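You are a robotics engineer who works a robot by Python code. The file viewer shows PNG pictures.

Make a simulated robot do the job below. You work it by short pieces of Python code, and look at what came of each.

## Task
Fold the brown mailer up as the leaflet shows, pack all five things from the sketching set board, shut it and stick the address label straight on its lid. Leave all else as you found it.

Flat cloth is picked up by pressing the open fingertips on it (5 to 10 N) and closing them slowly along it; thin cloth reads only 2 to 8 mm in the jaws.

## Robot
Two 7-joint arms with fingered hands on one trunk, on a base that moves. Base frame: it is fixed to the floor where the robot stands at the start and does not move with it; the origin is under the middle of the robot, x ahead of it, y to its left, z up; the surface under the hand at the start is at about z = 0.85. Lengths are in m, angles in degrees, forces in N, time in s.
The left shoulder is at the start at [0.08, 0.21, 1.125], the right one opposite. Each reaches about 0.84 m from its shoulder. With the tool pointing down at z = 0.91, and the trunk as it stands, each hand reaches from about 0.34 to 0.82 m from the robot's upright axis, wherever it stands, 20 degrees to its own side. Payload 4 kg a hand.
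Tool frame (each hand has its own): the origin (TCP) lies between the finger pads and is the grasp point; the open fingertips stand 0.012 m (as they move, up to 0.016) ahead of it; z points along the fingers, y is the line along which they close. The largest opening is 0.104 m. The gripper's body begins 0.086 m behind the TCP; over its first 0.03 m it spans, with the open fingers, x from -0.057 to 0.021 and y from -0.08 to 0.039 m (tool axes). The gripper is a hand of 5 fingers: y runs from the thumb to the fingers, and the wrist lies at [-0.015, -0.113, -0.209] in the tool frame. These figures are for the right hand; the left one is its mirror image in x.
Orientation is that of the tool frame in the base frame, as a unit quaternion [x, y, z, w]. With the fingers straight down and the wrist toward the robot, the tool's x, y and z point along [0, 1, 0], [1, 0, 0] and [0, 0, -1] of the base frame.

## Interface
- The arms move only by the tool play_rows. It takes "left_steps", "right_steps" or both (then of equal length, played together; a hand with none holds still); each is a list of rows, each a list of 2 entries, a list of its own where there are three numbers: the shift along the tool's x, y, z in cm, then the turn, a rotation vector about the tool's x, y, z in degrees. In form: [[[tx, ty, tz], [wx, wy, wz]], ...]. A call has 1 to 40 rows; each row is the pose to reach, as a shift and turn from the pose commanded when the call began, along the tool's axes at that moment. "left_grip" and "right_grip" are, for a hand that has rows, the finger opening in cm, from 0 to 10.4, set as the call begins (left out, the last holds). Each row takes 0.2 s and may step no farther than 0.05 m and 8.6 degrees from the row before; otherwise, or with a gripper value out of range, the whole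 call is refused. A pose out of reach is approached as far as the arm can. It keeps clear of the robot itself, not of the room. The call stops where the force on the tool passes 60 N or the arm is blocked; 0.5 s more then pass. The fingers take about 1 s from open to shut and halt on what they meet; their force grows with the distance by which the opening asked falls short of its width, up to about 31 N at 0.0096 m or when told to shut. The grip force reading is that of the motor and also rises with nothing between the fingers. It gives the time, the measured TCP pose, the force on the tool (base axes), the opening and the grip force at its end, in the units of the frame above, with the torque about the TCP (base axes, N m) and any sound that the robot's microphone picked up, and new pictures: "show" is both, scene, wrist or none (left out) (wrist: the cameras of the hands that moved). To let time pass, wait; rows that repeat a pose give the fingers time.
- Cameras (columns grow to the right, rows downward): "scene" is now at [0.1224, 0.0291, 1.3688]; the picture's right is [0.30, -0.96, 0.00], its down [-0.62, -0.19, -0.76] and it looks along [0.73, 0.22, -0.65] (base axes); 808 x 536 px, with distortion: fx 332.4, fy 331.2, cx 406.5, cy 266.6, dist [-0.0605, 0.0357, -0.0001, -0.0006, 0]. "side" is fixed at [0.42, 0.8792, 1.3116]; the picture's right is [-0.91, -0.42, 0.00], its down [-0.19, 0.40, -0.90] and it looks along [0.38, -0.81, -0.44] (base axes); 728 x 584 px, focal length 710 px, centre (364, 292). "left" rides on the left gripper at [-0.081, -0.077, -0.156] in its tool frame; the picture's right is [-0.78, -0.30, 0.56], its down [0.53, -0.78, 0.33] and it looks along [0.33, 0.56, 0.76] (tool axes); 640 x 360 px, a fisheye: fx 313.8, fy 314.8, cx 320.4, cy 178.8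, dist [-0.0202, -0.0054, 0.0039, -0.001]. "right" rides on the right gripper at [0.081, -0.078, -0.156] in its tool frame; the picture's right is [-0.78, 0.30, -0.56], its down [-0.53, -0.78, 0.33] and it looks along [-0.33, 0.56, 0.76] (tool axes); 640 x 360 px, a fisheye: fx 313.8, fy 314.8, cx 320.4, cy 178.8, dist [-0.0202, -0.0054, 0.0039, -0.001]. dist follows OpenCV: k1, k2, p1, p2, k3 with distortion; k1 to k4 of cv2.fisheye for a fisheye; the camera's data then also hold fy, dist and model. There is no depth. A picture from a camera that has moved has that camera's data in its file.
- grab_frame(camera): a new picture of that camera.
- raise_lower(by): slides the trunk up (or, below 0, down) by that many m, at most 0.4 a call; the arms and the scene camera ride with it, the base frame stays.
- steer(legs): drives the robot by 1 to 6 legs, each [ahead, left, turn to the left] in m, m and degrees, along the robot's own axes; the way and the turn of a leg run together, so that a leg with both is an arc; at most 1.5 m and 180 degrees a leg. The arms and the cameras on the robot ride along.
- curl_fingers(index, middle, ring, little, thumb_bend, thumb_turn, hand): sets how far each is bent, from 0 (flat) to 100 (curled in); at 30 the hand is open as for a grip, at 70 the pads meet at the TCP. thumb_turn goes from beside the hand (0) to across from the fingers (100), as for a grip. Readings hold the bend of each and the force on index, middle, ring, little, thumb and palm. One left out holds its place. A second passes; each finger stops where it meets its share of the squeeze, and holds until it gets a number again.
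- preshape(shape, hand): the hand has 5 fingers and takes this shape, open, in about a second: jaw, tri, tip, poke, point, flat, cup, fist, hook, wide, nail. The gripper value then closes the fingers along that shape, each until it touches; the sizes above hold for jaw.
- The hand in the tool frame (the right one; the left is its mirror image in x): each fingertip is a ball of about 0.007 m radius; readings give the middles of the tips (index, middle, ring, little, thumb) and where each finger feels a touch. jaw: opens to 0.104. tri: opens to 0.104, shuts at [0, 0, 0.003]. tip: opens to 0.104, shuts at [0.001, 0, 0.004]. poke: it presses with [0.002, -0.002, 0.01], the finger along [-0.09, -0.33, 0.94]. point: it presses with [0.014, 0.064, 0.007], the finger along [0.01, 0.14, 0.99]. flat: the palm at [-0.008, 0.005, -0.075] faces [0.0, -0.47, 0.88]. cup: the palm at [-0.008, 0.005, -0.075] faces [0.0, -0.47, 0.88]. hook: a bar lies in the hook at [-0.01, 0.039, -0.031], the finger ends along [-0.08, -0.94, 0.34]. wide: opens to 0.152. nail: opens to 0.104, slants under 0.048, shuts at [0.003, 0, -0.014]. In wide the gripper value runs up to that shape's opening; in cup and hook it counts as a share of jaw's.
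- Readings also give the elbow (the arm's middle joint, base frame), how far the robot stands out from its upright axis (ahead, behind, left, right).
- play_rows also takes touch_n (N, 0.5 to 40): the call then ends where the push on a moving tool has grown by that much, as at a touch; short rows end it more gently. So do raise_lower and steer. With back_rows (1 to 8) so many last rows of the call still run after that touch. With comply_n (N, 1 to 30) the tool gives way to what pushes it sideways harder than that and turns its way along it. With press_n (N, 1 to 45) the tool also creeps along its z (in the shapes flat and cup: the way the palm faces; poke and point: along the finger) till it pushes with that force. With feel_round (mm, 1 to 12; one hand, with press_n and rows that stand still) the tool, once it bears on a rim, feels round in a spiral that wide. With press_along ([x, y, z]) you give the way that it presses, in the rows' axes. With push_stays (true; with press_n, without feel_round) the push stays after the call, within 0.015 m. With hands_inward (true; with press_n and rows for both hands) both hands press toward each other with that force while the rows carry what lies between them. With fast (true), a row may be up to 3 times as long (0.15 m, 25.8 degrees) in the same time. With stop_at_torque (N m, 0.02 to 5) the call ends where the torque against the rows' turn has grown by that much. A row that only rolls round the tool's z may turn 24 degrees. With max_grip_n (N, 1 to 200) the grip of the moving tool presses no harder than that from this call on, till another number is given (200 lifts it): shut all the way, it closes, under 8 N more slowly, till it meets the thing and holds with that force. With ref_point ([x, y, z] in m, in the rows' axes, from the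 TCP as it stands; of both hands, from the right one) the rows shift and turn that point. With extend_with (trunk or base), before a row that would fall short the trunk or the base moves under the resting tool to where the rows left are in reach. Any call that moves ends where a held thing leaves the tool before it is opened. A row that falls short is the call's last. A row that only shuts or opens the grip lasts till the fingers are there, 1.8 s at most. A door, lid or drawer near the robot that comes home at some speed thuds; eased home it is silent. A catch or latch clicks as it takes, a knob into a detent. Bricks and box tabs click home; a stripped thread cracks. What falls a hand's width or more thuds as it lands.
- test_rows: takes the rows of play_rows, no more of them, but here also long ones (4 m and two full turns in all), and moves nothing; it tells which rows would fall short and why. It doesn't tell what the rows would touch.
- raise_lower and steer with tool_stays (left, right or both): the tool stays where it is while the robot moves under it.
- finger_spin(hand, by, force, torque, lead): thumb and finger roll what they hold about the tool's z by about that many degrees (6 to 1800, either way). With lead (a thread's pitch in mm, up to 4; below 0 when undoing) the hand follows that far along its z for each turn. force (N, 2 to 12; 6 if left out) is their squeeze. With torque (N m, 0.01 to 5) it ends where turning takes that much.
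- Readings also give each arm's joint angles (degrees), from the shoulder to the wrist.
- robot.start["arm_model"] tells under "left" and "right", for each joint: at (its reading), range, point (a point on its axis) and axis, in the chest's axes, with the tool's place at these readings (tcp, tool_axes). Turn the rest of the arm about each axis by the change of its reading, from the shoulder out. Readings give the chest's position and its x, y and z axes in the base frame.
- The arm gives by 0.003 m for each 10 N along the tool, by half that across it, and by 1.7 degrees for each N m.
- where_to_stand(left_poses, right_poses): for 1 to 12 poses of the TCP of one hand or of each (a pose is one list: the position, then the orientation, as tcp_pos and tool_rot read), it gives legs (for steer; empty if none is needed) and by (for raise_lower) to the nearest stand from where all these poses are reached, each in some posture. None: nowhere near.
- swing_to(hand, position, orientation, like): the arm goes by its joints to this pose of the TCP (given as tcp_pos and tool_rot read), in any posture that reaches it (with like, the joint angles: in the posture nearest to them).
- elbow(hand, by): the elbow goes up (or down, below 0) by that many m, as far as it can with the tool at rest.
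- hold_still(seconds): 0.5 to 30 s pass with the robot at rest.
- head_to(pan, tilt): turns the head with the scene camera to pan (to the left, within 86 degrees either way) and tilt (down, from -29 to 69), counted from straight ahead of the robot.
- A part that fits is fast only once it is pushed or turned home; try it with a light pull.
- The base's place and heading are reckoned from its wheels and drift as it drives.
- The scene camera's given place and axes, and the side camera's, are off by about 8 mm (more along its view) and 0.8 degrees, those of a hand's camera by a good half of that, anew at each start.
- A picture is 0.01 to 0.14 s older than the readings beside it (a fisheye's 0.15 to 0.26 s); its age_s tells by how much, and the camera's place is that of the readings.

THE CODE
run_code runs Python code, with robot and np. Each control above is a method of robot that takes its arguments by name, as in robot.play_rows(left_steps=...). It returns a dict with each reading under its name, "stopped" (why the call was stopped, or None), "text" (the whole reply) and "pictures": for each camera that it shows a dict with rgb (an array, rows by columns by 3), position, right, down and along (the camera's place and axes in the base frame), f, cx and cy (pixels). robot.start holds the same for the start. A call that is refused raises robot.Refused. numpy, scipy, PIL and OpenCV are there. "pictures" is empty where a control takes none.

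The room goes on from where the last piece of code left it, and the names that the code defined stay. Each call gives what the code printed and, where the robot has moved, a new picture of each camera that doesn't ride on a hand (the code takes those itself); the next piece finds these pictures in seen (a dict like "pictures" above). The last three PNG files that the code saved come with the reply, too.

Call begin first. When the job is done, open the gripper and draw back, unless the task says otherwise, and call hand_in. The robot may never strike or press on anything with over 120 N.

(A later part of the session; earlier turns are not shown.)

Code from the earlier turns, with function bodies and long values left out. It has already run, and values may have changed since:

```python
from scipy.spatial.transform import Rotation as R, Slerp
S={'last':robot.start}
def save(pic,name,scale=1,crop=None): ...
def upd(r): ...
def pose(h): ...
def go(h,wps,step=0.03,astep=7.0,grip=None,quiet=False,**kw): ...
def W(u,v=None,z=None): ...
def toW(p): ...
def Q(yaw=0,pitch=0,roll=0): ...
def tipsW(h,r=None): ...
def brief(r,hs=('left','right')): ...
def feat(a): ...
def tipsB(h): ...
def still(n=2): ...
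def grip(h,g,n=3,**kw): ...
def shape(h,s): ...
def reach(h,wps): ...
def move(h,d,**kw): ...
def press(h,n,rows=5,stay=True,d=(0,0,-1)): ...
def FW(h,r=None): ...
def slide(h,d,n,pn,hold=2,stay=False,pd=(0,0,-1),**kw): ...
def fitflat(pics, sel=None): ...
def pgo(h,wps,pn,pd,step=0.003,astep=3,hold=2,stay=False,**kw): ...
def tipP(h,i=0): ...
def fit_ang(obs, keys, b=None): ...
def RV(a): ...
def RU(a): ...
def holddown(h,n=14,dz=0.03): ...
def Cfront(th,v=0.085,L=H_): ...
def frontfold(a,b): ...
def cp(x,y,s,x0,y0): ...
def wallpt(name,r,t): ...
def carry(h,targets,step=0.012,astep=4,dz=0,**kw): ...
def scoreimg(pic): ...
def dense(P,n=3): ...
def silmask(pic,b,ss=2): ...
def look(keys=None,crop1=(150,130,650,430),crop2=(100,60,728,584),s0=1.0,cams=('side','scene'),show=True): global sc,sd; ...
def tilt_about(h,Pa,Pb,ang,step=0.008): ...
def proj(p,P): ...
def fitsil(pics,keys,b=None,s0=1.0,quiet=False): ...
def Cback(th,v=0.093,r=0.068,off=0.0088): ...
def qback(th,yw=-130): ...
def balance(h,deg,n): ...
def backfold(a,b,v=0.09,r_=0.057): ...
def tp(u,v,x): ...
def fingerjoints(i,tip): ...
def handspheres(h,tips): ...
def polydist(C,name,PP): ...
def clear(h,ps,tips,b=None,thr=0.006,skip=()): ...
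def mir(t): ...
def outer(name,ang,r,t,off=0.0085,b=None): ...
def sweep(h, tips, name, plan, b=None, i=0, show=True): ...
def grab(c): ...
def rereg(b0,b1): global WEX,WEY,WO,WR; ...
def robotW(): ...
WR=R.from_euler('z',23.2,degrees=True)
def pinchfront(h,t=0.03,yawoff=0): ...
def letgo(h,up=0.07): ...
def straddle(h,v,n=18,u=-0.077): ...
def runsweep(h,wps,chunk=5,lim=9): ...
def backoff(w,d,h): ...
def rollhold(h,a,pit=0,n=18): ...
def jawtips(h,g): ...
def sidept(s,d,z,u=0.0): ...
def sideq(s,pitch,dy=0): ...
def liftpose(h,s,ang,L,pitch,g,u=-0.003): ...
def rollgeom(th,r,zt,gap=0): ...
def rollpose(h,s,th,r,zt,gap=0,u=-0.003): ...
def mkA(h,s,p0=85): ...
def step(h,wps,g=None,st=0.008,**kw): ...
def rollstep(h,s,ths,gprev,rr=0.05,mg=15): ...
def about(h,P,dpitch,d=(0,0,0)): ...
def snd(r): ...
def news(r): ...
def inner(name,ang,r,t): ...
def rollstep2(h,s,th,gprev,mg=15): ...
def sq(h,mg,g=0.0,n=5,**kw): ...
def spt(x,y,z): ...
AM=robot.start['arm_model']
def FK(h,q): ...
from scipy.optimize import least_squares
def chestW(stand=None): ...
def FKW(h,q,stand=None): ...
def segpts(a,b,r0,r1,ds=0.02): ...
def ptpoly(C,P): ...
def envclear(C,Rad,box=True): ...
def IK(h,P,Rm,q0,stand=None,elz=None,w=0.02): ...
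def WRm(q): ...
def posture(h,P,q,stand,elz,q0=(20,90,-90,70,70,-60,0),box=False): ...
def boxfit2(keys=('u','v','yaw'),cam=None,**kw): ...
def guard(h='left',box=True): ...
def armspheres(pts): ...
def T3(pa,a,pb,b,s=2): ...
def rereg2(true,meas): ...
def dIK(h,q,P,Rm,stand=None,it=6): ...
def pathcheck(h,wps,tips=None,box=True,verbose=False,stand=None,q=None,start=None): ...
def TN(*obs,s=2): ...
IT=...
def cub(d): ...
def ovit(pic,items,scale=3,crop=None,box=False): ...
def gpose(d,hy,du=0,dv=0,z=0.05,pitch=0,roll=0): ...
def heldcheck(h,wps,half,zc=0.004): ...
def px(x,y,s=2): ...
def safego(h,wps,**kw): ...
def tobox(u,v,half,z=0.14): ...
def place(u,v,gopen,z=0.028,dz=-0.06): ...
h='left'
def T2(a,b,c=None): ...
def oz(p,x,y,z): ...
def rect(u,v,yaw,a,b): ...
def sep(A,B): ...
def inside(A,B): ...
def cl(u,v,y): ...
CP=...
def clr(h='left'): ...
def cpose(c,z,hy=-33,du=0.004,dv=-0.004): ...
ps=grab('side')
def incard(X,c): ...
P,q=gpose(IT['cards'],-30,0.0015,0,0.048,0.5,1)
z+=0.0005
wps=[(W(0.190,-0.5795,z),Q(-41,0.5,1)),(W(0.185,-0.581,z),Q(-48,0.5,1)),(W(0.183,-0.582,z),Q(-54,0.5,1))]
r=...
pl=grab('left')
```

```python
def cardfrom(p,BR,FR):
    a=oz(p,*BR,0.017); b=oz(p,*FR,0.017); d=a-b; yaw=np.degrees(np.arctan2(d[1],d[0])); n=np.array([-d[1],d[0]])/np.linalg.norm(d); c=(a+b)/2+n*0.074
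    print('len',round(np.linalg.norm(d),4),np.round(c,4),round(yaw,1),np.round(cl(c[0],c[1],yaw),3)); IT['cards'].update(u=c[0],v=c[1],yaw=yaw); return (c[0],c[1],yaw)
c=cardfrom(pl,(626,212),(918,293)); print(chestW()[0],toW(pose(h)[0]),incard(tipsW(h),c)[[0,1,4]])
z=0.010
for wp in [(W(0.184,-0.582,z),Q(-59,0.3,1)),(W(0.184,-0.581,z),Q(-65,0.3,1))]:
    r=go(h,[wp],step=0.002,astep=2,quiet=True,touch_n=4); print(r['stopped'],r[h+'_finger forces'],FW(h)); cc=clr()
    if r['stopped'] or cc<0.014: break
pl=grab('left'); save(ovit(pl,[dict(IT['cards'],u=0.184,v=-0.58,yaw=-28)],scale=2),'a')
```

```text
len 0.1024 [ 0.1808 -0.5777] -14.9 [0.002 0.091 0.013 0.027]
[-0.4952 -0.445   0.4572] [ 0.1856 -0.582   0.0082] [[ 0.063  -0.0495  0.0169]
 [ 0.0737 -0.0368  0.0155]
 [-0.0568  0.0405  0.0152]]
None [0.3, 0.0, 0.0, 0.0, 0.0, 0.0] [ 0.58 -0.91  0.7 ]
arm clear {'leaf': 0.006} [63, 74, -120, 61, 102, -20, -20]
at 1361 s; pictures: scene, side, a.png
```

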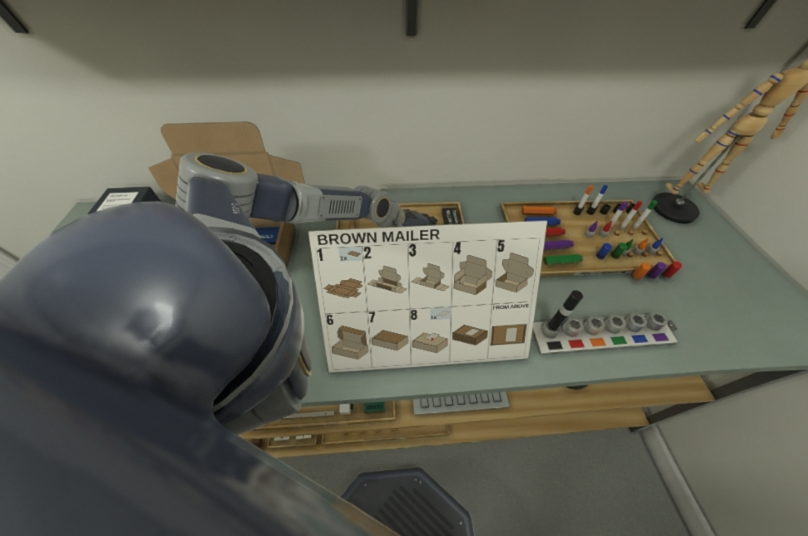

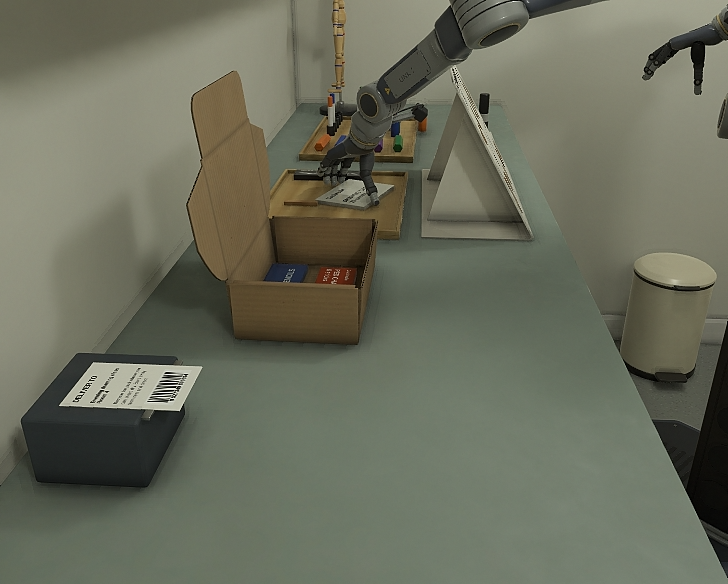

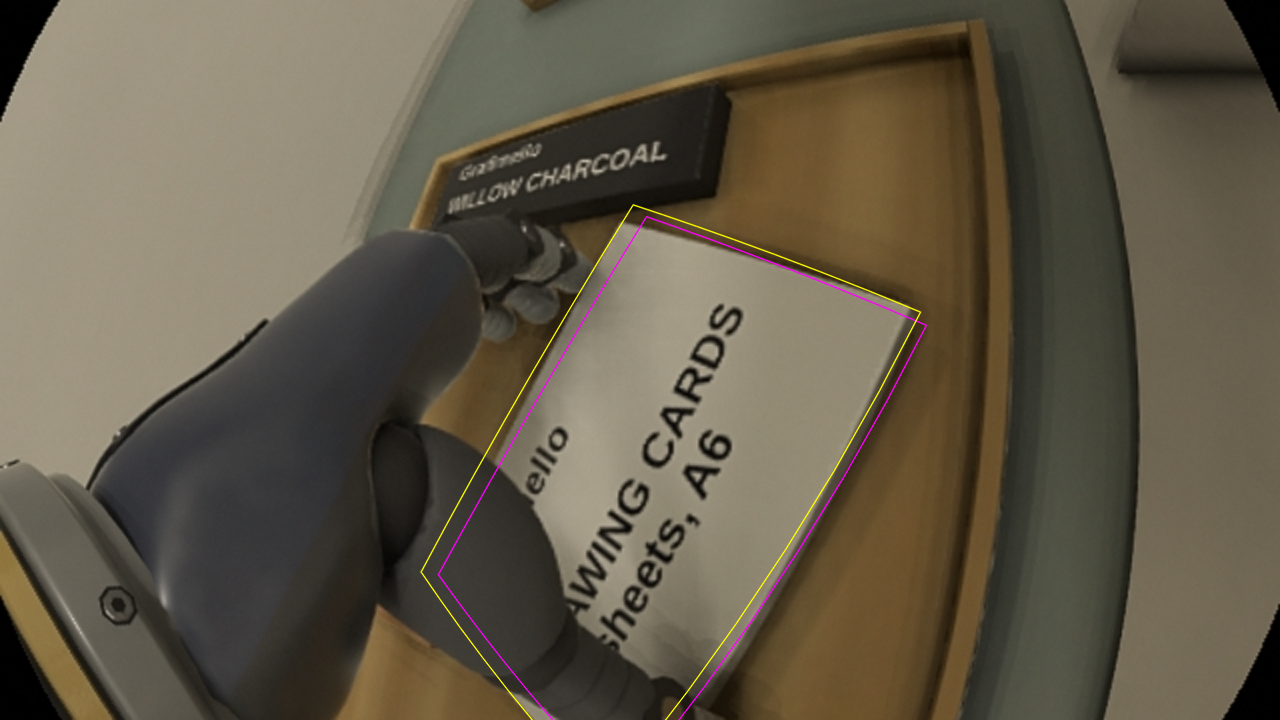

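```python
c=cardfrom(pl,(623,223),(908,306))
upd(robot.elbow(hand='left',by=0.05)); clr(); print(pose(h)[0],toW(pose(h)[0]))
def wyaw(h='left'):
    y=WR.inv().apply(pose(h)[1].apply([0,1,0])); return round(np.degrees(np.arctan2(y[1],y[0])),1)
print(wyaw())
r=go(h,[(W(0.186,-0.579,0.013),Q(-48,0.3,1))],step=0.002,astep=2,quiet=True,touch_n=4); print(r['stopped'],r[h+'_finger forces'],FW(h)); clr()
r=sq(h,4,g=12.4,n=5); print(incard(tipsW(h),c)[[0,1,4]]); clr()
pl=grab('left'); save(ovit(pl,[IT['cards']],scale=2),'a')
```

```text
len 0.1008 [ 0.1817 -0.5749] -23.8 [0.001 0.092 0.011 0.019]
arm clear {'leaf': 0.026} [57, 82, -135, 61, 137, -11, -38]
[ 0.9985 -0.341   0.8595] [ 0.1828 -0.5803  0.0095]
-59.0
stopped in row 1 (left hand): the arm was blocked (forearm on something outside); the commanded pose is now the measured one [0.0, 0.1, 0.0, 0.0, 0.1, 0.1] [0.21 0.23 0.6 ]
arm clear {'leaf': -0.004} [66, 68, -108, 61, 89, -27, -18]
4 0.1244 0.1394 [0.0, 0.1, 0.0, 0.0, 0.0, 0.0] [ 0.06 -0.07  0.16] None
[[ 0.0636 -0.0424  0.028 ]
 [ 0.0748 -0.0303  0.0274]
 [-0.0456  0.0406  0.0251]]
arm clear {'leaf': -0.004} [66, 68, -108, 61, 89, -27, -18]
at 1366 s; hardest press of base, trunk or arm so far: 60 N; pictures: scene, side, a.png
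```

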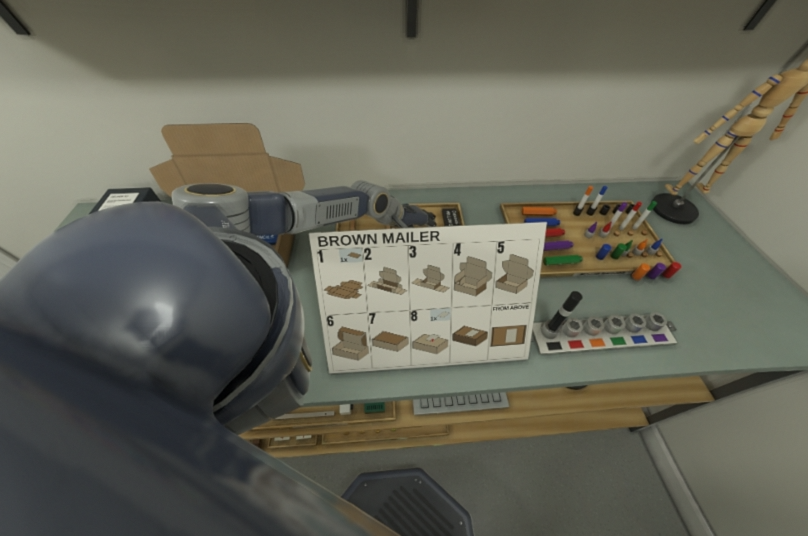

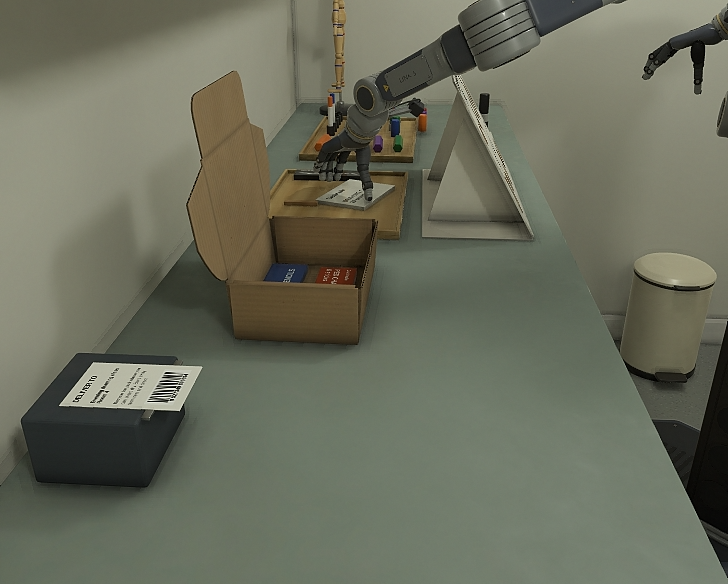

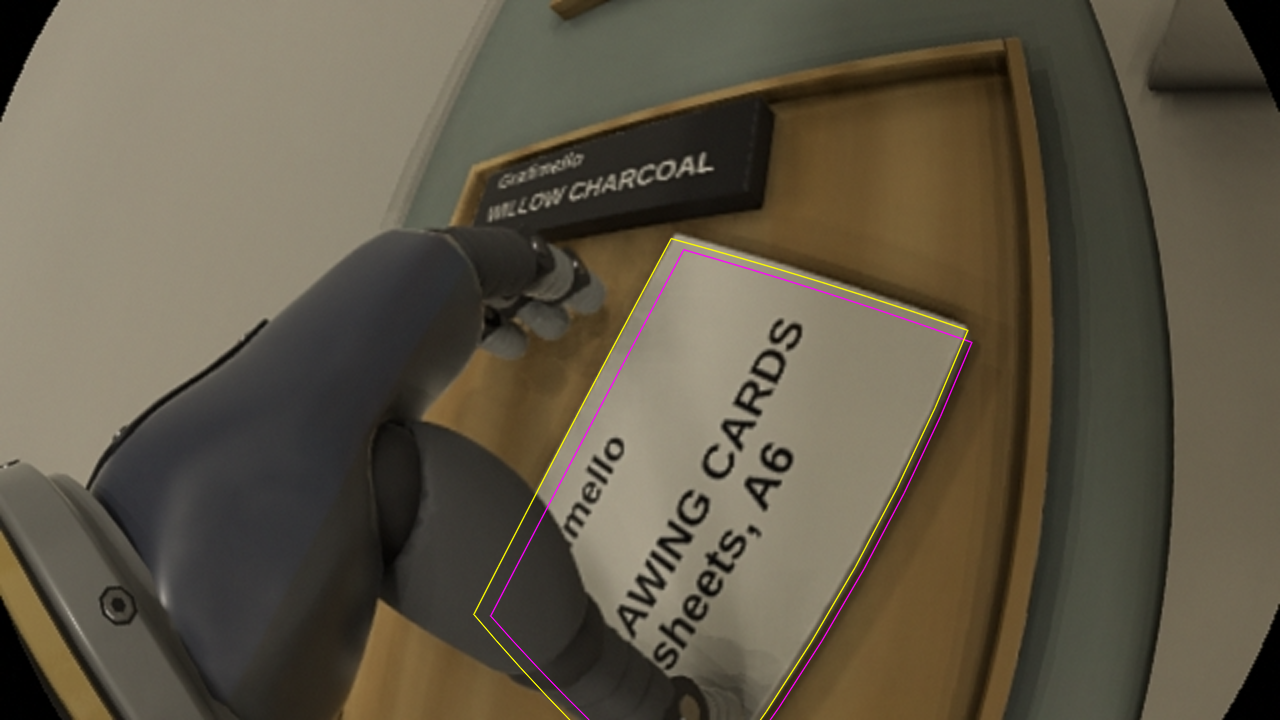

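```python
r=upd(robot.raise_lower(by=0.07)); brief(r,['left']); clr()
print(r['text'])
ps2=grab('side'); 
a=np.concatenate([ps['rgb'][30:260,400:560],ps2['rgb'][30:260,400:560]],1); save(a,'c',scale=4)
```

```text
t=1367.6 stop=None
 left: tcpW=[ 0.1943 -0.5817  0.09  ] F=[-0.7 -1.1 -0.2] w=0.1244 ff=[0.0, 0.0, 0.0, 0.0, 0.0, 0.0] q=[66, 69, -108, 61, 89, -27, -18] elW=[-0.03 -0.25  0.43]
arm clear {'leaf': 0.052} [66, 69, -108, 61, 89, -27, -18]
time_s: 1367.6
left_tcp_pos: [1.0096, -0.3376, 0.94]
left_tool_rot: [0.885, 0.466, 0.019, 0.005]
left_ft_force: [-0.2, -1.3, -0.2]
left_ft_torque: [0.04, -0.01, 0.04]
left_grip_width: 0.1244
left_finger_force: 0.0
left_shape: wide
left_bend: [25.0, 24.0, 23.0, 17.0, 0.0, 100.0]
left_finger forces: [0.0, 0.0, 0.0, 0.0, 0.0, 0.0]
left_fingertips: [[-0.0058, 0.0677, -0.0031], [0.0105, 0.07, -0.0019], [0.0274, 0.0701, -0.0062], [0.0431, 0.0672, -0.0254], [0.0002, -0.0694, -0.0036]]
left_joint angles: [65.9, 68.6, -107.8, 61.1, 88.8, -26.7, -17.8]
left_elbow: [0.6731, -0.1298, 1.2767]
right_tcp_pos: [0.4764, -0.9082, 1.0958]
right_tool_rot: [0.778, 0.622, 0.056, 0.071]
right_ft_force: [-0.1, -0.3, -1.4]
right_ft_torque: [0.03, -0.03, -0.02]
right_grip_width: 0.1038
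right_finger_force: 0.0
right_shape: jaw
right_bend: [30.0, 30.0, 30.0, 31.0, 30.0, 97.0]
right_finger forces: [0.1, 0.0, 0.0, 0.1, 0.1, 0.0]
right_fingertips: [[0.0057, 0.0579, 0.0026], [-0.0103, 0.0594, 0.0036], [-0.0274, 0.0586, -0.0004], [-0.0432, 0.0554, -0.0178], [-0.0002, -0.0594, 0.0023]]
right_joint angles: [87.2, -6.8, -24.2, 134.1, 44.6, -106.0, -52.9]
right_elbow: [0.3191, -0.6646, 1.0808]
trunk travel left (down, up): [-0.754, 0.086]
robot x, y, heading: [0.3238, -0.4945, -23.4]
stands out: [0.653, 0.27, 0.54, 0.414]
chest position: [0.3234, -0.4933, 1.3777]
chest axes: [[0.9165, -0.4001, -0.0019], [0.4001, 0.9165, -0.001], [0.0021, 0.0002, 1.0]]
head pan, tilt: [40.0, 52.0]
hardest press of base, trunk or arm so far: 60 N
stops so far: 1
at 1368 s; hardest press of base, trunk or arm so far: 60 N; pictures: scene, side, c.png
```

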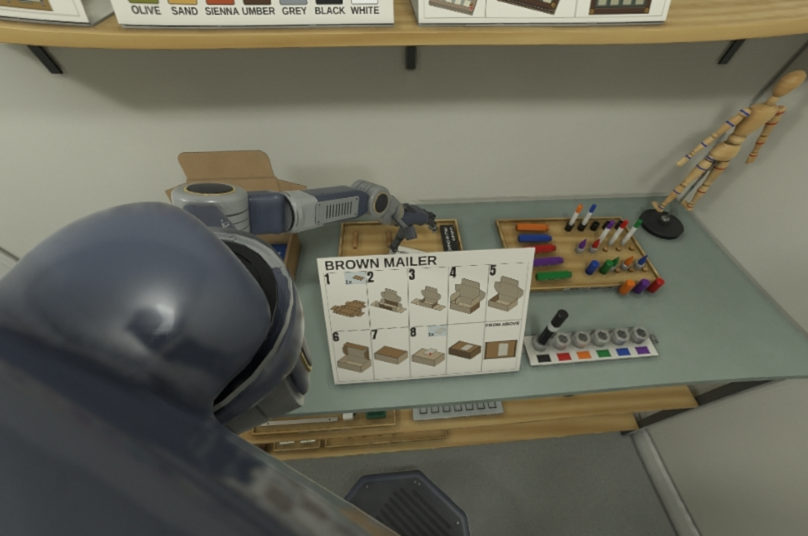

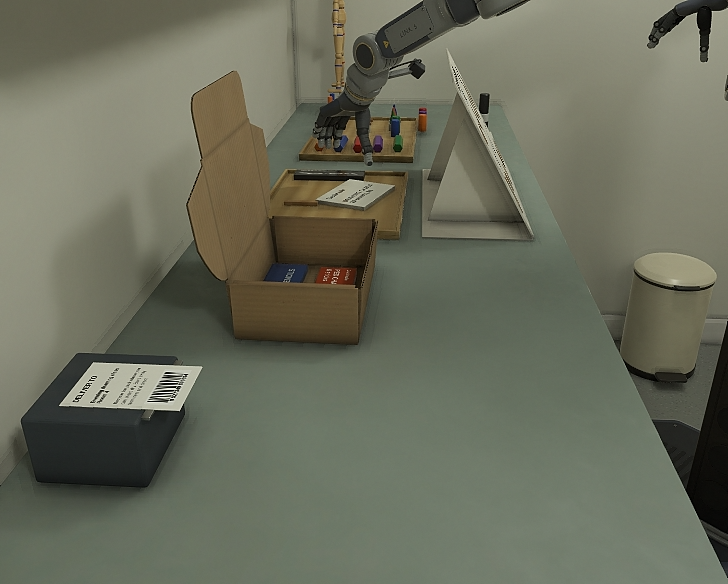

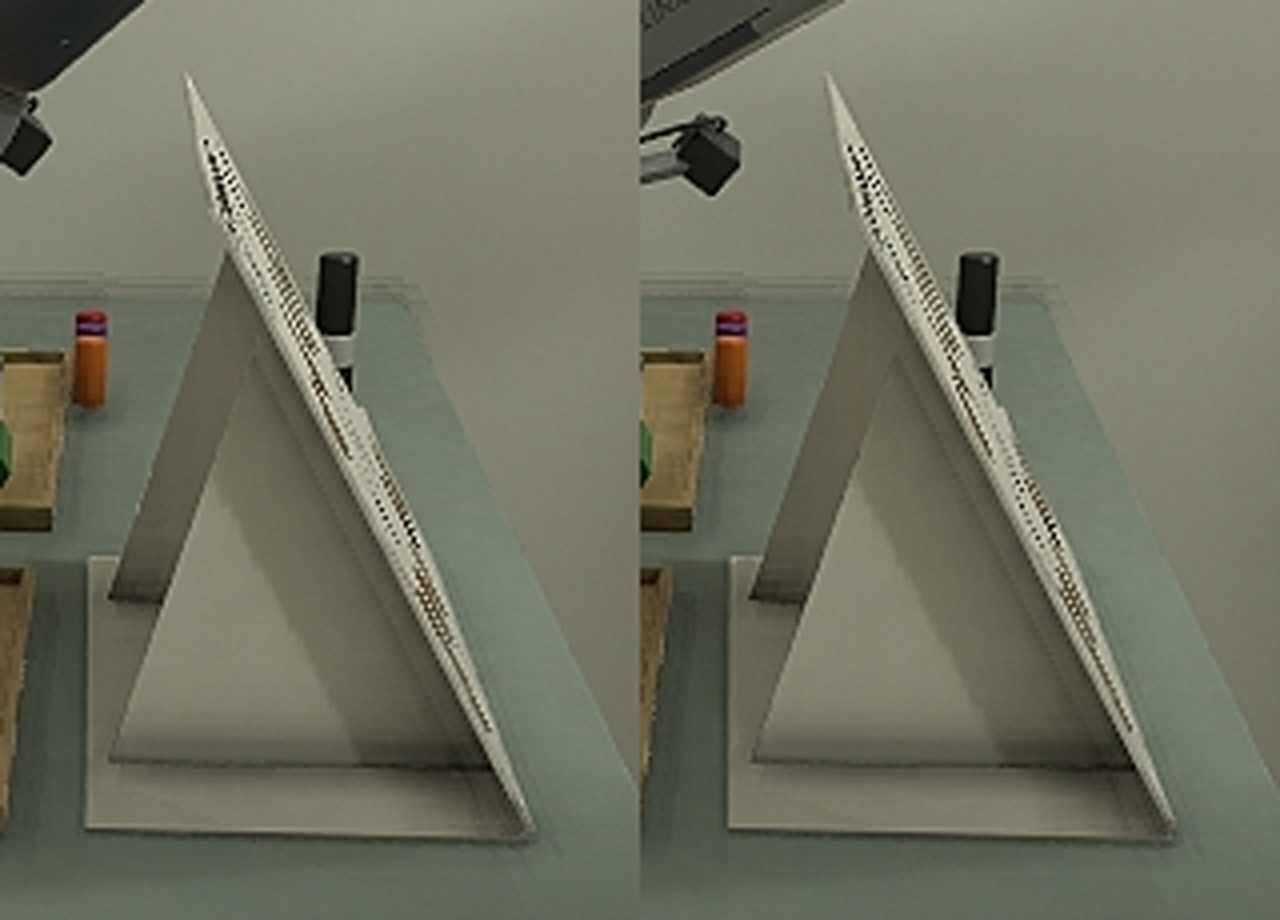

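```python
RG=np.array(AM['left']['range'])
def IK3(P,Rm,stand,q3,q0):
    def f(x):
        q=np.insert(x,2,q3); pts,tcp,Rt=FKW('left',q,stand); return np.concatenate([(tcp-P)*100,R.from_matrix(Rt.T@Rm).as_rotvec()*30])
    lo=np.delete(RG[:,0],2); hi=np.delete(RG[:,1],2); x0=np.clip(np.delete(np.array(q0,float),2),lo+1,hi-1)
    so=least_squares(f,x0,bounds=(lo,hi),max_nfev=30); return np.insert(so.x,2,q3),np.abs(so.fun).max()
def scan(P,Qq,stands,q0s,q3s=(-125,-100),show=12):
    out=[]
    for st in stands:
        for q0 in q0s:
            res=[]; q=q0
            for q3 in q3s:
                q,e=IK3(toW(P),WRm(Qq),st,q3,q)
                if e>0.05: break
                pts,_,_=FKW('left',q,st); res.append((min(envclear(*armspheres(pts),box=False).values()),q))
            if len(res)==len(q3s): out.append((st,res)); break
    out.sort(key=lambda o:-min(o[1][0][0],o[1][1][0]+0.02))
    for st,res in out[:show]: print(np.round(st,3),[round(float(x[0]),3) for x in res],np.round(res[0][1]).astype(int).tolist())
    return out
import time; t0=time.time()
stands=[(-0.165+0.062*v-0.305,v,hd,z) for v in (-0.45,-0.55,-0.65,-0.75) for hd in (-47,-70) for z in (0.42,0.48,0.54)]
Pb,Qb=W(0.245,-0.697,0.02),Q(-93,0,20); print('wrist',toW(Pb+Qb.apply([0.015,-0.113,-0.209])))
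o=scan(Pb,Qb,stands,[(40,70,-125,50,130,-50,-70),(40,70,-125,50,-30,50,90)]); print(time.time()-t0)
```

```text
wrist [ 0.1936 -0.5812  0.2215]
[ -0.498  -0.45  -70.      0.54 ] [0.048, 0.028] [65, 62, -125, 22, -11, 31, 63]
[ -0.504  -0.55  -70.      0.54 ] [0.046, 0.021] [80, 63, -125, 28, -13, 36, 55]
[ -0.51  -0.65 -70.     0.54] [0.038, 0.017] [89, 62, -125, 22, -13, 47, 47]
[ -0.51  -0.65 -47.     0.54] [0.032, 0.019] [51, 61, -125, 12, -8, 45, 52]
[ -0.498  -0.45  -70.      0.48 ] [0.048, 0.011] [73, 72, -125, 39, 157, -27, -103]
[ -0.504  -0.55  -47.      0.54 ] [0.028, 0.021] [36, 59, -125, 4, -5, 42, 60]
[ -0.504  -0.55  -47.      0.48 ] [0.036, 0.008] [48, 71, -125, 30, 162, -33, -109]
[ -0.498  -0.45  -47.      0.48 ] [0.023, 0.01] [29, 67, -125, 13, -15, 35, 78]
[ -0.504  -0.55  -70.      0.48 ] [0.041, 0.0] [87, 73, -125, 44, 158, -32, -114]
[ -0.51  -0.65 -47.     0.48] [0.031, 0.0] [61, 71, -125, 34, 162, -38, -118]
[ -0.516  -0.75  -70.      0.48 ] [0.02, -0.003] [101, 70, -125, 25, 164, -57, -134]
[ -0.516  -0.75  -47.      0.48 ] [0.022, -0.003] [69, 70, -125, 27, -16, 49, 53]
3.060264825820923
at 1368 s; hardest press of base, trunk or arm so far: 60 N; pictures: none, as the robot has not moved
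```

```python
t0=time.time()
stands=[(-0.165+0.062*v-0.305,v,hd,z) for v in (-0.45,-0.53,-0.61) for hd in (-55,-70,-85) for z in (0.49,0.52,0.55)]
for roll in (12,20,28):
    Pb,Qb=W(0.243,-0.69,0.02),Q(-90,0,roll); print('roll',roll,'wrist',np.round(toW(Pb+Qb.apply([0.015,-0.113,-0.209])),3))
    o=scan(Pb,Qb,stands,[(40,70,-125,50,-30,50,90),(40,70,-125,50,130,-50,-70)],show=4)
for c in ((0.245,-0.606,-25),(0.24,-0.63,-45),(0.24,-0.63,-65),(0.26,-0.63,-4)):
    Pb,Qb=W(c[0],c[1],0.018),Q(c[2],0,0); print('card',c,'wrist',np.round(toW(Pb+Qb.apply([0.015,-0.113,-0.209])),3))
    o=scan(Pb,Qb,stands,[(60,70,-125,50,70,-30,40),(40,70,-125,50,-30,50,90)],show=4)
print(time.time()-t0)
```

```text
roll 12 wrist [ 0.214 -0.577  0.228]
[ -0.498  -0.45  -70.      0.52 ] [0.053, 0.034] [65, 65, -125, 20, -16, 39, 76]
[ -0.503  -0.53  -70.      0.55 ] [0.052, 0.037] [71, 60, -125, 12, -12, 46, 64]
[ -0.498  -0.45  -85.      0.52 ] [0.052, 0.029] [88, 66, -125, 22, -16, 42, 71]
[ -0.503  -0.53  -70.      0.52 ] [0.054, 0.028] [77, 66, -125, 25, -18, 42, 70]
roll 20 wrist [ 0.186 -0.577  0.222]
[ -0.498  -0.45  -70.      0.55 ] [0.047, 0.027] [66, 61, -125, 23, -11, 28, 64]
[ -0.498  -0.45  -85.      0.55 ] [0.044, 0.022] [89, 62, -125, 25, -11, 31, 59]
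[ -0.503  -0.53  -55.      0.55 ] [0.041, 0.023] [52, 61, -125, 19, -9, 32, 61]
[ -0.503  -0.53  -70.      0.55 ] [0.045, 0.02] [79, 62, -125, 28, -12, 32, 57]
roll 28 wrist [ 0.158 -0.577  0.212]
[ -0.498  -0.45  -70.      0.55 ] [0.033, 0.008] [71, 61, -125, 33, -4, 16, 50]
[ -0.503  -0.53  -55.      0.55 ] [0.028, 0.005] [57, 61, -125, 30, -3, 20, 48]
[ -0.498  -0.45  -55.      0.55 ] [0.025, 0.011] [42, 60, -125, 19, -1, 19, 56]
[ -0.498  -0.45  -55.      0.52 ] [0.029, 0.005] [47, 65, -125, 30, -12, 15, 66]
card (0.245, -0.606, -25) wrist [ 0.149 -0.545  0.227]
[ -0.498  -0.45  -55.      0.55 ] [0.036, 0.011] [53, 64, -125, 35, 66, -16, 48]
[ -0.498  -0.45  -55.      0.52 ] [0.036, 0.005] [57, 68, -125, 43, 62, -19, 53]
[ -0.498  -0.45  -70.      0.55 ] [0.037, 0.004] [80, 64, -125, 44, 57, -15, 49]
[ -0.503  -0.53  -55.      0.55 ] [0.032, 0.003] [67, 64, -125, 41, 70, -13, 35]
card (0.24, -0.63, -45) wrist [ 0.171 -0.539  0.227]
[ -0.498  -0.45  -55.      0.55 ] [0.042, 0.022] [50, 63, -125, 26, 137, -16, -37]
[ -0.498  -0.45  -70.      0.55 ] [0.046, 0.017] [77, 64, -125, 36, 132, -14, -39]
[ -0.503  -0.53  -55.      0.55 ] [0.041, 0.015] [63, 63, -125, 33, 143, -17, -51]
[ -0.498  -0.45  -55.      0.52 ] [0.043, 0.015] [54, 67, -125, 36, 121, -16, -21]
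card (0.24, -0.63, -65) wrist [ 0.206 -0.521  0.227]
[ -0.498  -0.45  -70.      0.55 ] [0.052, 0.034] [72, 62, -125, 20, 163, -35, -83]
[ -0.503  -0.53  -70.      0.55 ] [0.049, 0.029] [81, 62, -125, 20, 163, -40, -91]
[ -0.498  -0.45  -85.      0.55 ] [0.048, 0.03] [93, 61, -125, 18, 164, -40, -89]
[ -0.498  -0.45  -55.      0.52 ] [0.046, 0.027] [50, 65, -125, 20, 159, -33, -73]
card (0.26, -0.63, -4) wrist [ 0.148 -0.607  0.227]
[ -0.498  -0.45  -70.      0.55 ] [0.041, 0.015] [69, 64, -125, 38, 48, -29, 82]
[ -0.498  -0.45  -55.      0.55 ] [0.034, 0.017] [40, 62, -125, 23, 63, -28, 74]
[ -0.498  -0.45  -55.      0.52 ] [0.036, 0.013] [45, 67, -125, 33, 59, -32, 78]
[ -0.503  -0.53  -55.      0.55 ] [0.037, 0.011] [56, 64, -125, 36, 51, -26, 77]
18.78365182876587
at 1368 s; hardest press of base, trunk or arm so far: 60 N; pictures: none, as the robot has not moved
```

```python
upd(robot.raise_lower(by=0.078)); print(chestW()[0],toW(pose(h)[0])); clr()
upd(robot.preshape(shape='jaw',hand='left')); sq(h,200,g=5.4,n=5)
safego(h,[(W(0.17,-0.37,0.21),Q(-45,0,10))],lim=0.04); clr()
rw=robotW(); print(rw)
for k in np.linspace(0,1,5):
    st=(rw[0]-0.01*k,rw[1],rw[2]-22.5*k,chestW()[0][2]); pts,tcp,Rt=FKW(h,S['last'][h+'_joint angles'],st)
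    N,C,Rad=handspheres(h,S['last'][h+'_fingertips']); d=envclear(*armspheres(pts)); d2=envclear(tcp+C@Rt.T,Rad)
    print(np.round(tcp,3),{k_:round(float(min(d[k_],d2[k_])),3) for k_ in d}, np.round(FKW('right',S['last']['right_joint angles'],st)[1],2))
```

```text
[-0.4952 -0.4441  0.6048] [ 0.1945 -0.5804  0.1688]
arm clear {} [66, 69, -108, 61, 89, -27, -18]
200 0.0535 0.0691 [0.0, 0.0, 0.0, 0.0, 0.0, 0.1] [ 0.12 -0.01  0.15] None
path {'leaf': [0.092, 0.061]} err 0.0 q [98, 80, -119, 86, 68, -24, 2] el [-0.11 -0.12  0.56]
 at [ 0.1696 -0.3702  0.2111] [99, 79, -118, 86, 67, -24, 1]  
arm clear {} [99, 79, -118, 86, 67, -24, 1]
[ -0.4959  -0.4459 -47.4209]
[ 0.168 -0.371  0.214] {'leaf': 0.07, 'shelf': 0.151, 'brk': 0.307, 'wall': 0.243, 'box': 0.105} [-0.53 -0.89  0.32]
[ 0.17  -0.436  0.214] {'leaf': 0.071, 'shelf': 0.142, 'brk': 0.267, 'wall': 0.237, 'box': 0.151} [-0.57 -0.88  0.32]
[ 0.165 -0.502  0.214] {'leaf': 0.071, 'shelf': 0.137, 'brk': 0.228, 'wall': 0.238, 'box': 0.213} [-0.62 -0.87  0.32]
[ 0.154 -0.567  0.214] {'leaf': 0.07, 'shelf': 0.136, 'brk': 0.198, 'wall': 0.246, 'box': 0.275} [-0.66 -0.86  0.32]
[ 0.137 -0.631  0.214] {'leaf': 0.07, 'shelf': 0.14, 'brk': 0.183, 'wall': 0.261, 'box': 0.332} [-0.7  -0.84  0.32]
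at 1375 s; hardest press of base, trunk or arm so far: 60 N; pictures: scene, side
```

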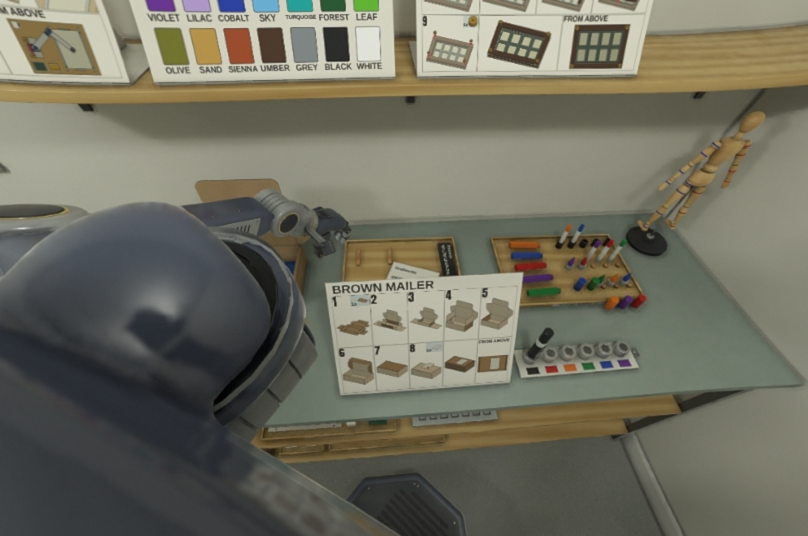

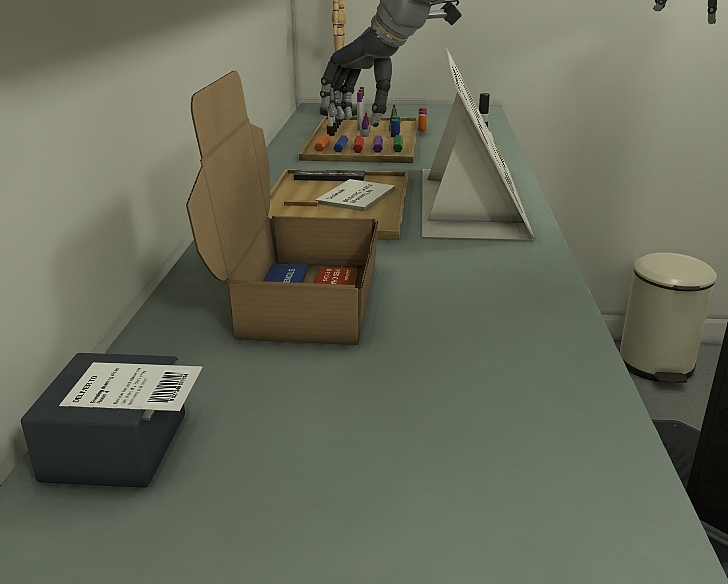

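```python
r=upd(robot.steer(legs=[[-0.007,-0.0075,0],[0,0,-22]])); print(r['stopped'],robotW(),chestW()[0]); clr()
r=upd(robot.head_to(pan=62,tilt=52))
pl=grab('left'); save(ovit(pl,[IT['cards'],dict(IT['black'],u=0.242,v=-0.6975,yaw=-3.3,z0=0.009,z1=0.024)],scale=2),'a')
```

```text
None [ -0.5078  -0.4425 -69.7209] [-0.5062 -0.4422  0.6094]
arm clear {} [99, 79, -118, 86, 67, -24, 1]
at 1378 s; hardest press of base, trunk or arm so far: 60 N; pictures: scene, side, a.png
```

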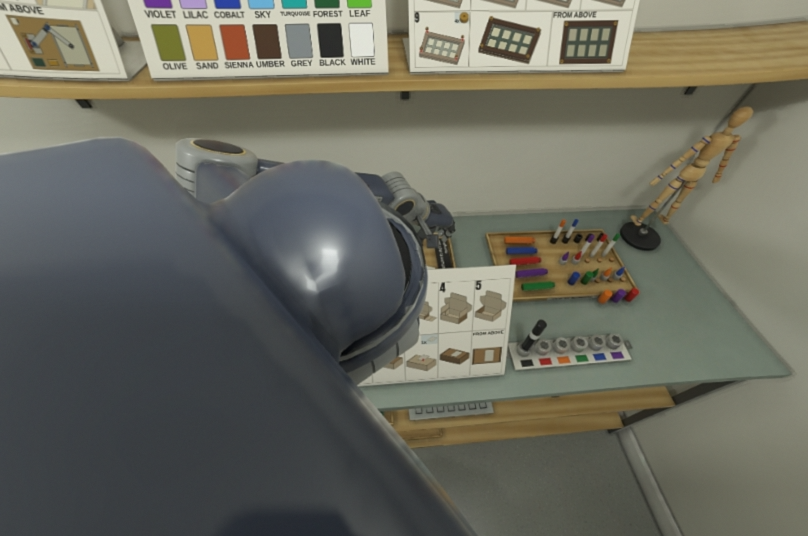

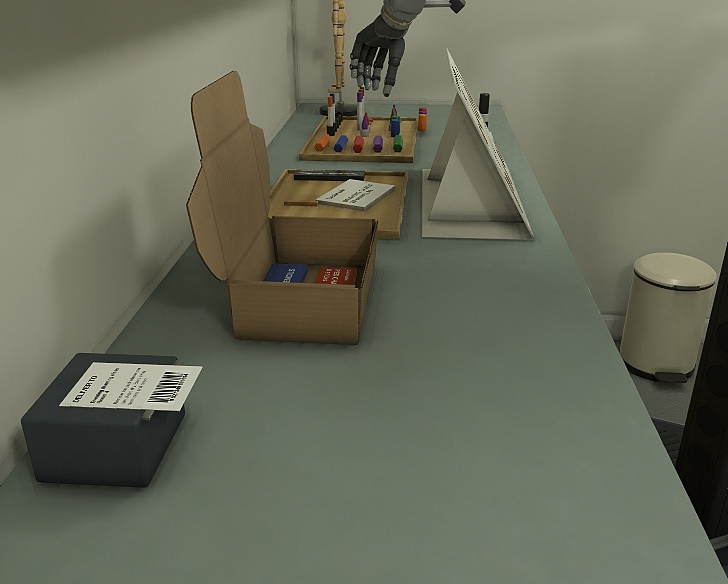

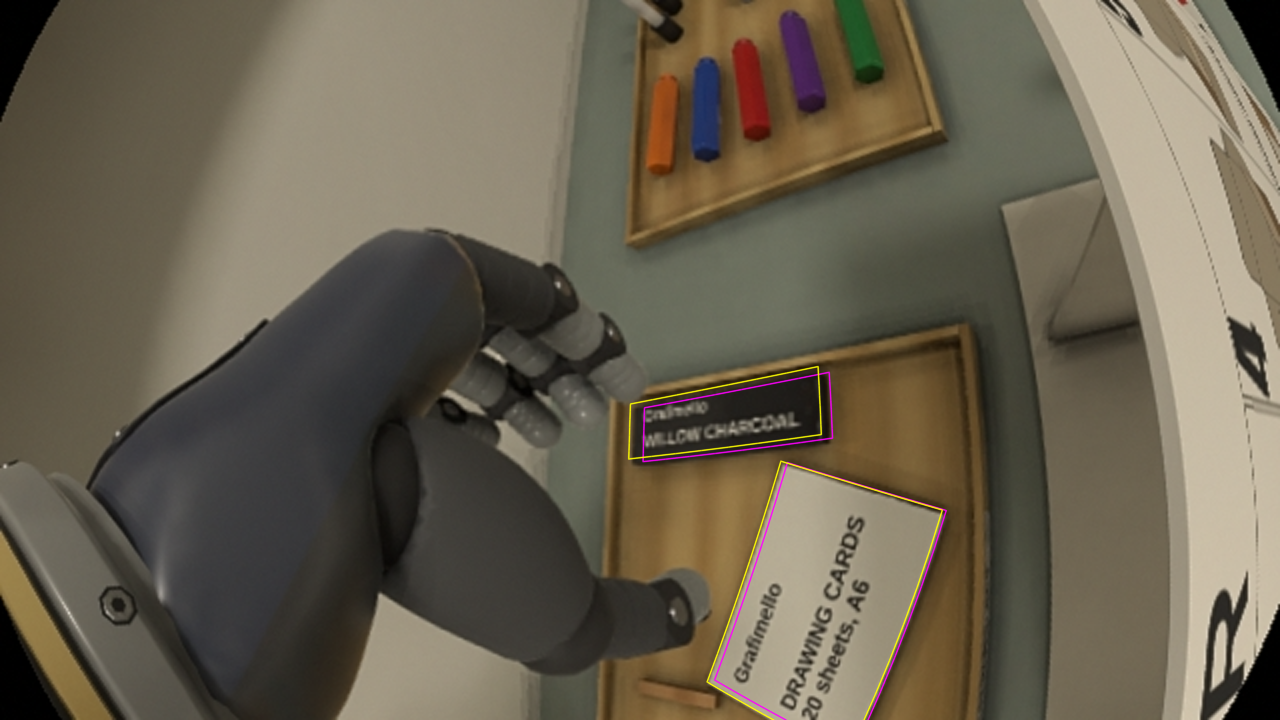

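```python
IT['black'].update(u=0.2415,v=-0.6975,yaw=-3.3,z0=0.009,z1=0.024)
def jcheck(h,q0,q1,stand=None,tips=None,n=12,verbose=False):
    N,C,Rad=handspheres(h,S['last'][h+'_fingertips'] if tips is None else tips); m={}; zmin=9
    for s in np.linspace(0,1,n):
        q=np.array(q0)*(1-s)+np.array(q1)*s; pts,tcp,Rt=FKW(h,q,stand); X=tcp+C@Rt.T; d=envclear(*armspheres(pts)); d2=envclear(X,Rad); zmin=min(zmin,(X[:,2]-Rad).min())
        for k in d: m[k]=min(m.get(k,9),d[k],d2[k])
        if verbose: print(np.round(tcp,3))
    print('jcheck',{k:round(float(v),3) for k,v in m.items() if v<0.12},'zmin',round(zmin,3)); return min(m.values()),zmin
rw=robotW(); zc=chestW()[0][2]
for roll in (14,17,20):
  for dz in (0.08,0.1):
    Pb,Qb=gpose(IT['black'],-90,0.0,0.008,0.02,0,roll)
    for q3 in (-122,-100):
        st=(rw[0],rw[1],rw[2],zc-dz); q,e=IK3(toW(Pb),WRm(Qb),st,q3,(60,65,-122,25,-15,35,70)); pts,_,_=FKW(h,q,st)
        print(roll,dz,np.round(q).astype(int),round(e,3),round(envclear(*armspheres(pts))['leaf'],3))
```

```text
14 0.08 [  57   61 -122    5  -13   46   69] 0.0 0.037
14 0.08 [  58   60 -100    5  -36   47   70] 0.0 0.03
14 0.1 [  63   65 -122   17  -18   42   73] 0.0 0.043
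14 0.1 [  64   62 -100   17  -44   44   77] 0.0 0.027
17 0.08 [  62   62 -122   15  -15   39   67] 0.0 0.041
17 0.08 [  63   60 -100   15  -40   40   71] 0.0 0.027
17 0.1 [  66   66 -122   23  -19   36   72] 0.0 0.043
17 0.1 [  68   62 -100   23  -47   38   78] 0.0 0.023
20 0.08 [  65   63 -122   21  -16   33   65] 0.0 0.04
20 0.08 [  67   59 -100   21  -44   35   72] 0.0 0.022
20 0.1 [  68   66 -122   28  -20   31   70] 0.0 0.04
20 0.1 [  71   61 -100   28  -51   34   79] 0.0 0.017
at 1378 s; hardest press of base, trunk or arm so far: 60 N; pictures: none, as the robot has not moved
```

```python
Pb,Qb=gpose(IT['black'],-90,0.0,0.008,0.12,0,17)
qg,e=IK3(toW(Pb),WRm(Qb),None,-125,(60,65,-122,25,-15,35,70)); print(np.round(qg),e)
c,zm=jcheck(h,S['last'][h+'_joint angles'],qg,verbose=True)
assert c>0.04 and zm>0.08
r=upd(robot.swing_to(hand='left',position=Pb.tolist(),orientation=Qb.as_quat().tolist(),like=qg.tolist())); brief(r,['left']); clr(); print(chestW()[0])
r=sq(h,200,g=5.4,n=4); clr(); print(tipsW(h))
pl=grab('left'); save(ovit(pl,[IT['cards'],IT['black']],scale=2),'a')
```

```text
[  66.   67. -125.   24.  -16.   35.   71.] 1.3877787807814457e-13
[ 0.137 -0.623  0.214]
[ 0.173 -0.633  0.21 ]
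[ 0.204 -0.645  0.209]
[ 0.228 -0.657  0.207]
[ 0.245 -0.67   0.205]
[ 0.257 -0.683  0.2  ]
[ 0.263 -0.694  0.193]
[ 0.264 -0.703  0.182]
[ 0.261 -0.708  0.169]
[ 0.256 -0.708  0.153]
[ 0.249 -0.702  0.137]
[ 0.242 -0.69   0.12 ]
jcheck {'leaf': 0.049} zmin 0.108
t=1381.1 stop=None
 left: tcpW=[ 0.2409 -0.6906  0.1209] F=[-0.5 -0.8  0.4] w=0.0539 ff=[0.0, 0.1, 0.0, 0.0, 0.1, 0.1] q=[67, 68, -127, 27, -14, 34, 71] elW=[-0.   -0.44  0.51]
arm clear {} [67, 68, -127, 27, -14, 34, 71]
[-0.5075 -0.4456  0.6081]
200 0.0539 0.0691 [0.1, 0.1, 0.0, 0.0, 0.0, 0.1] [-0.02  0.08 -0.23] None
arm clear {} [67, 68, -127, 27, -14, 34, 71]
[[ 0.2364 -0.7237  0.1142]
 [ 0.2528 -0.7247  0.1191]
 [ 0.2665 -0.7266  0.1275]
 [ 0.2769 -0.7297  0.1436]
 [ 0.245  -0.6551  0.1168]]
at 1382 s; hardest press of base, trunk or arm so far: 60 N; pictures: scene, side, a.png
```

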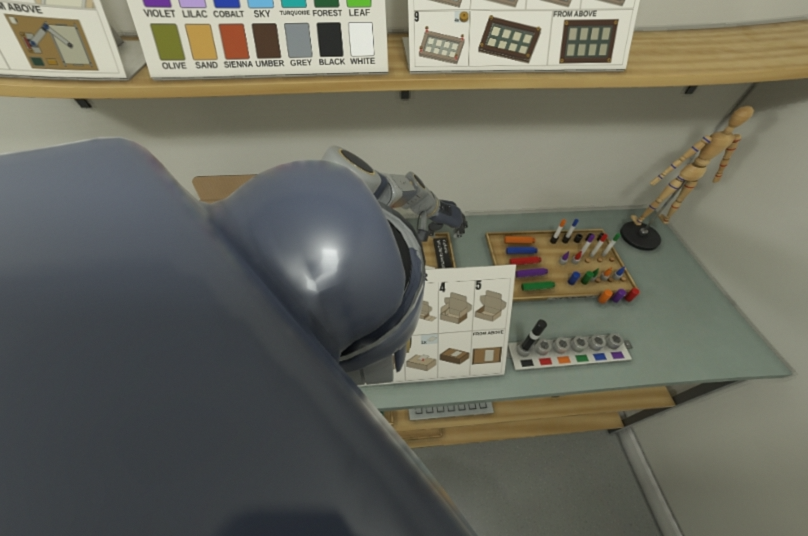

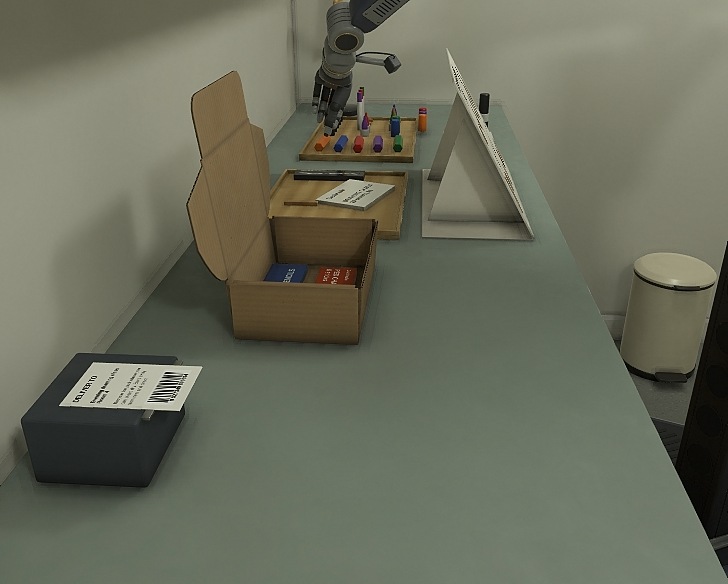

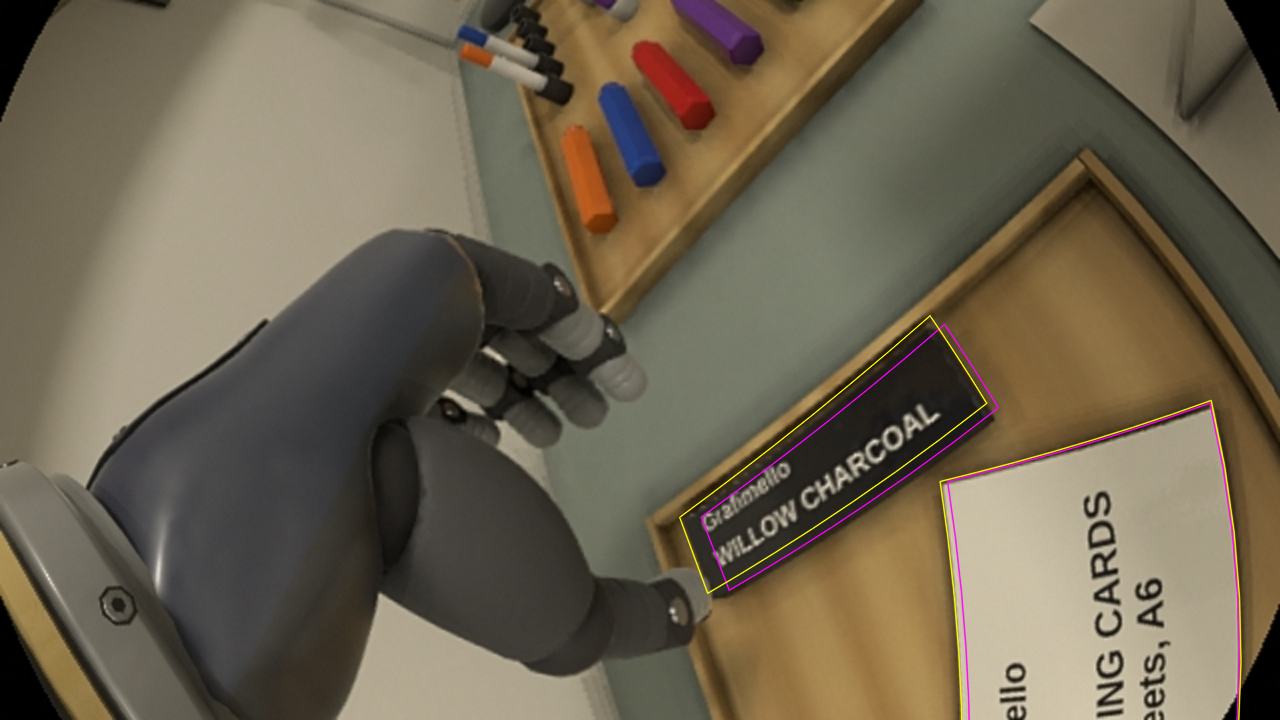

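```python
r=upd(robot.raise_lower(by=-0.075)); clr(); print(tipsW(h))
pl2=grab('left'); save(ovit(pl2,[IT['cards'],IT['black']],scale=2),'a'); save(pl2,'b',scale=4,crop=(260,80,560,260))
```

```text
arm clear {'leaf': 0.068} [68, 68, -124, 27, -18, 34, 72]
[[ 0.2362 -0.7233  0.0379]
 [ 0.2525 -0.7243  0.0428]
 [ 0.2663 -0.7261  0.0512]
 [ 0.2766 -0.7293  0.0673]
 [ 0.2447 -0.6546  0.0405]]
at 1383 s; hardest press of base, trunk or arm so far: 60 N; pictures: scene, side, a.png, b.png
```

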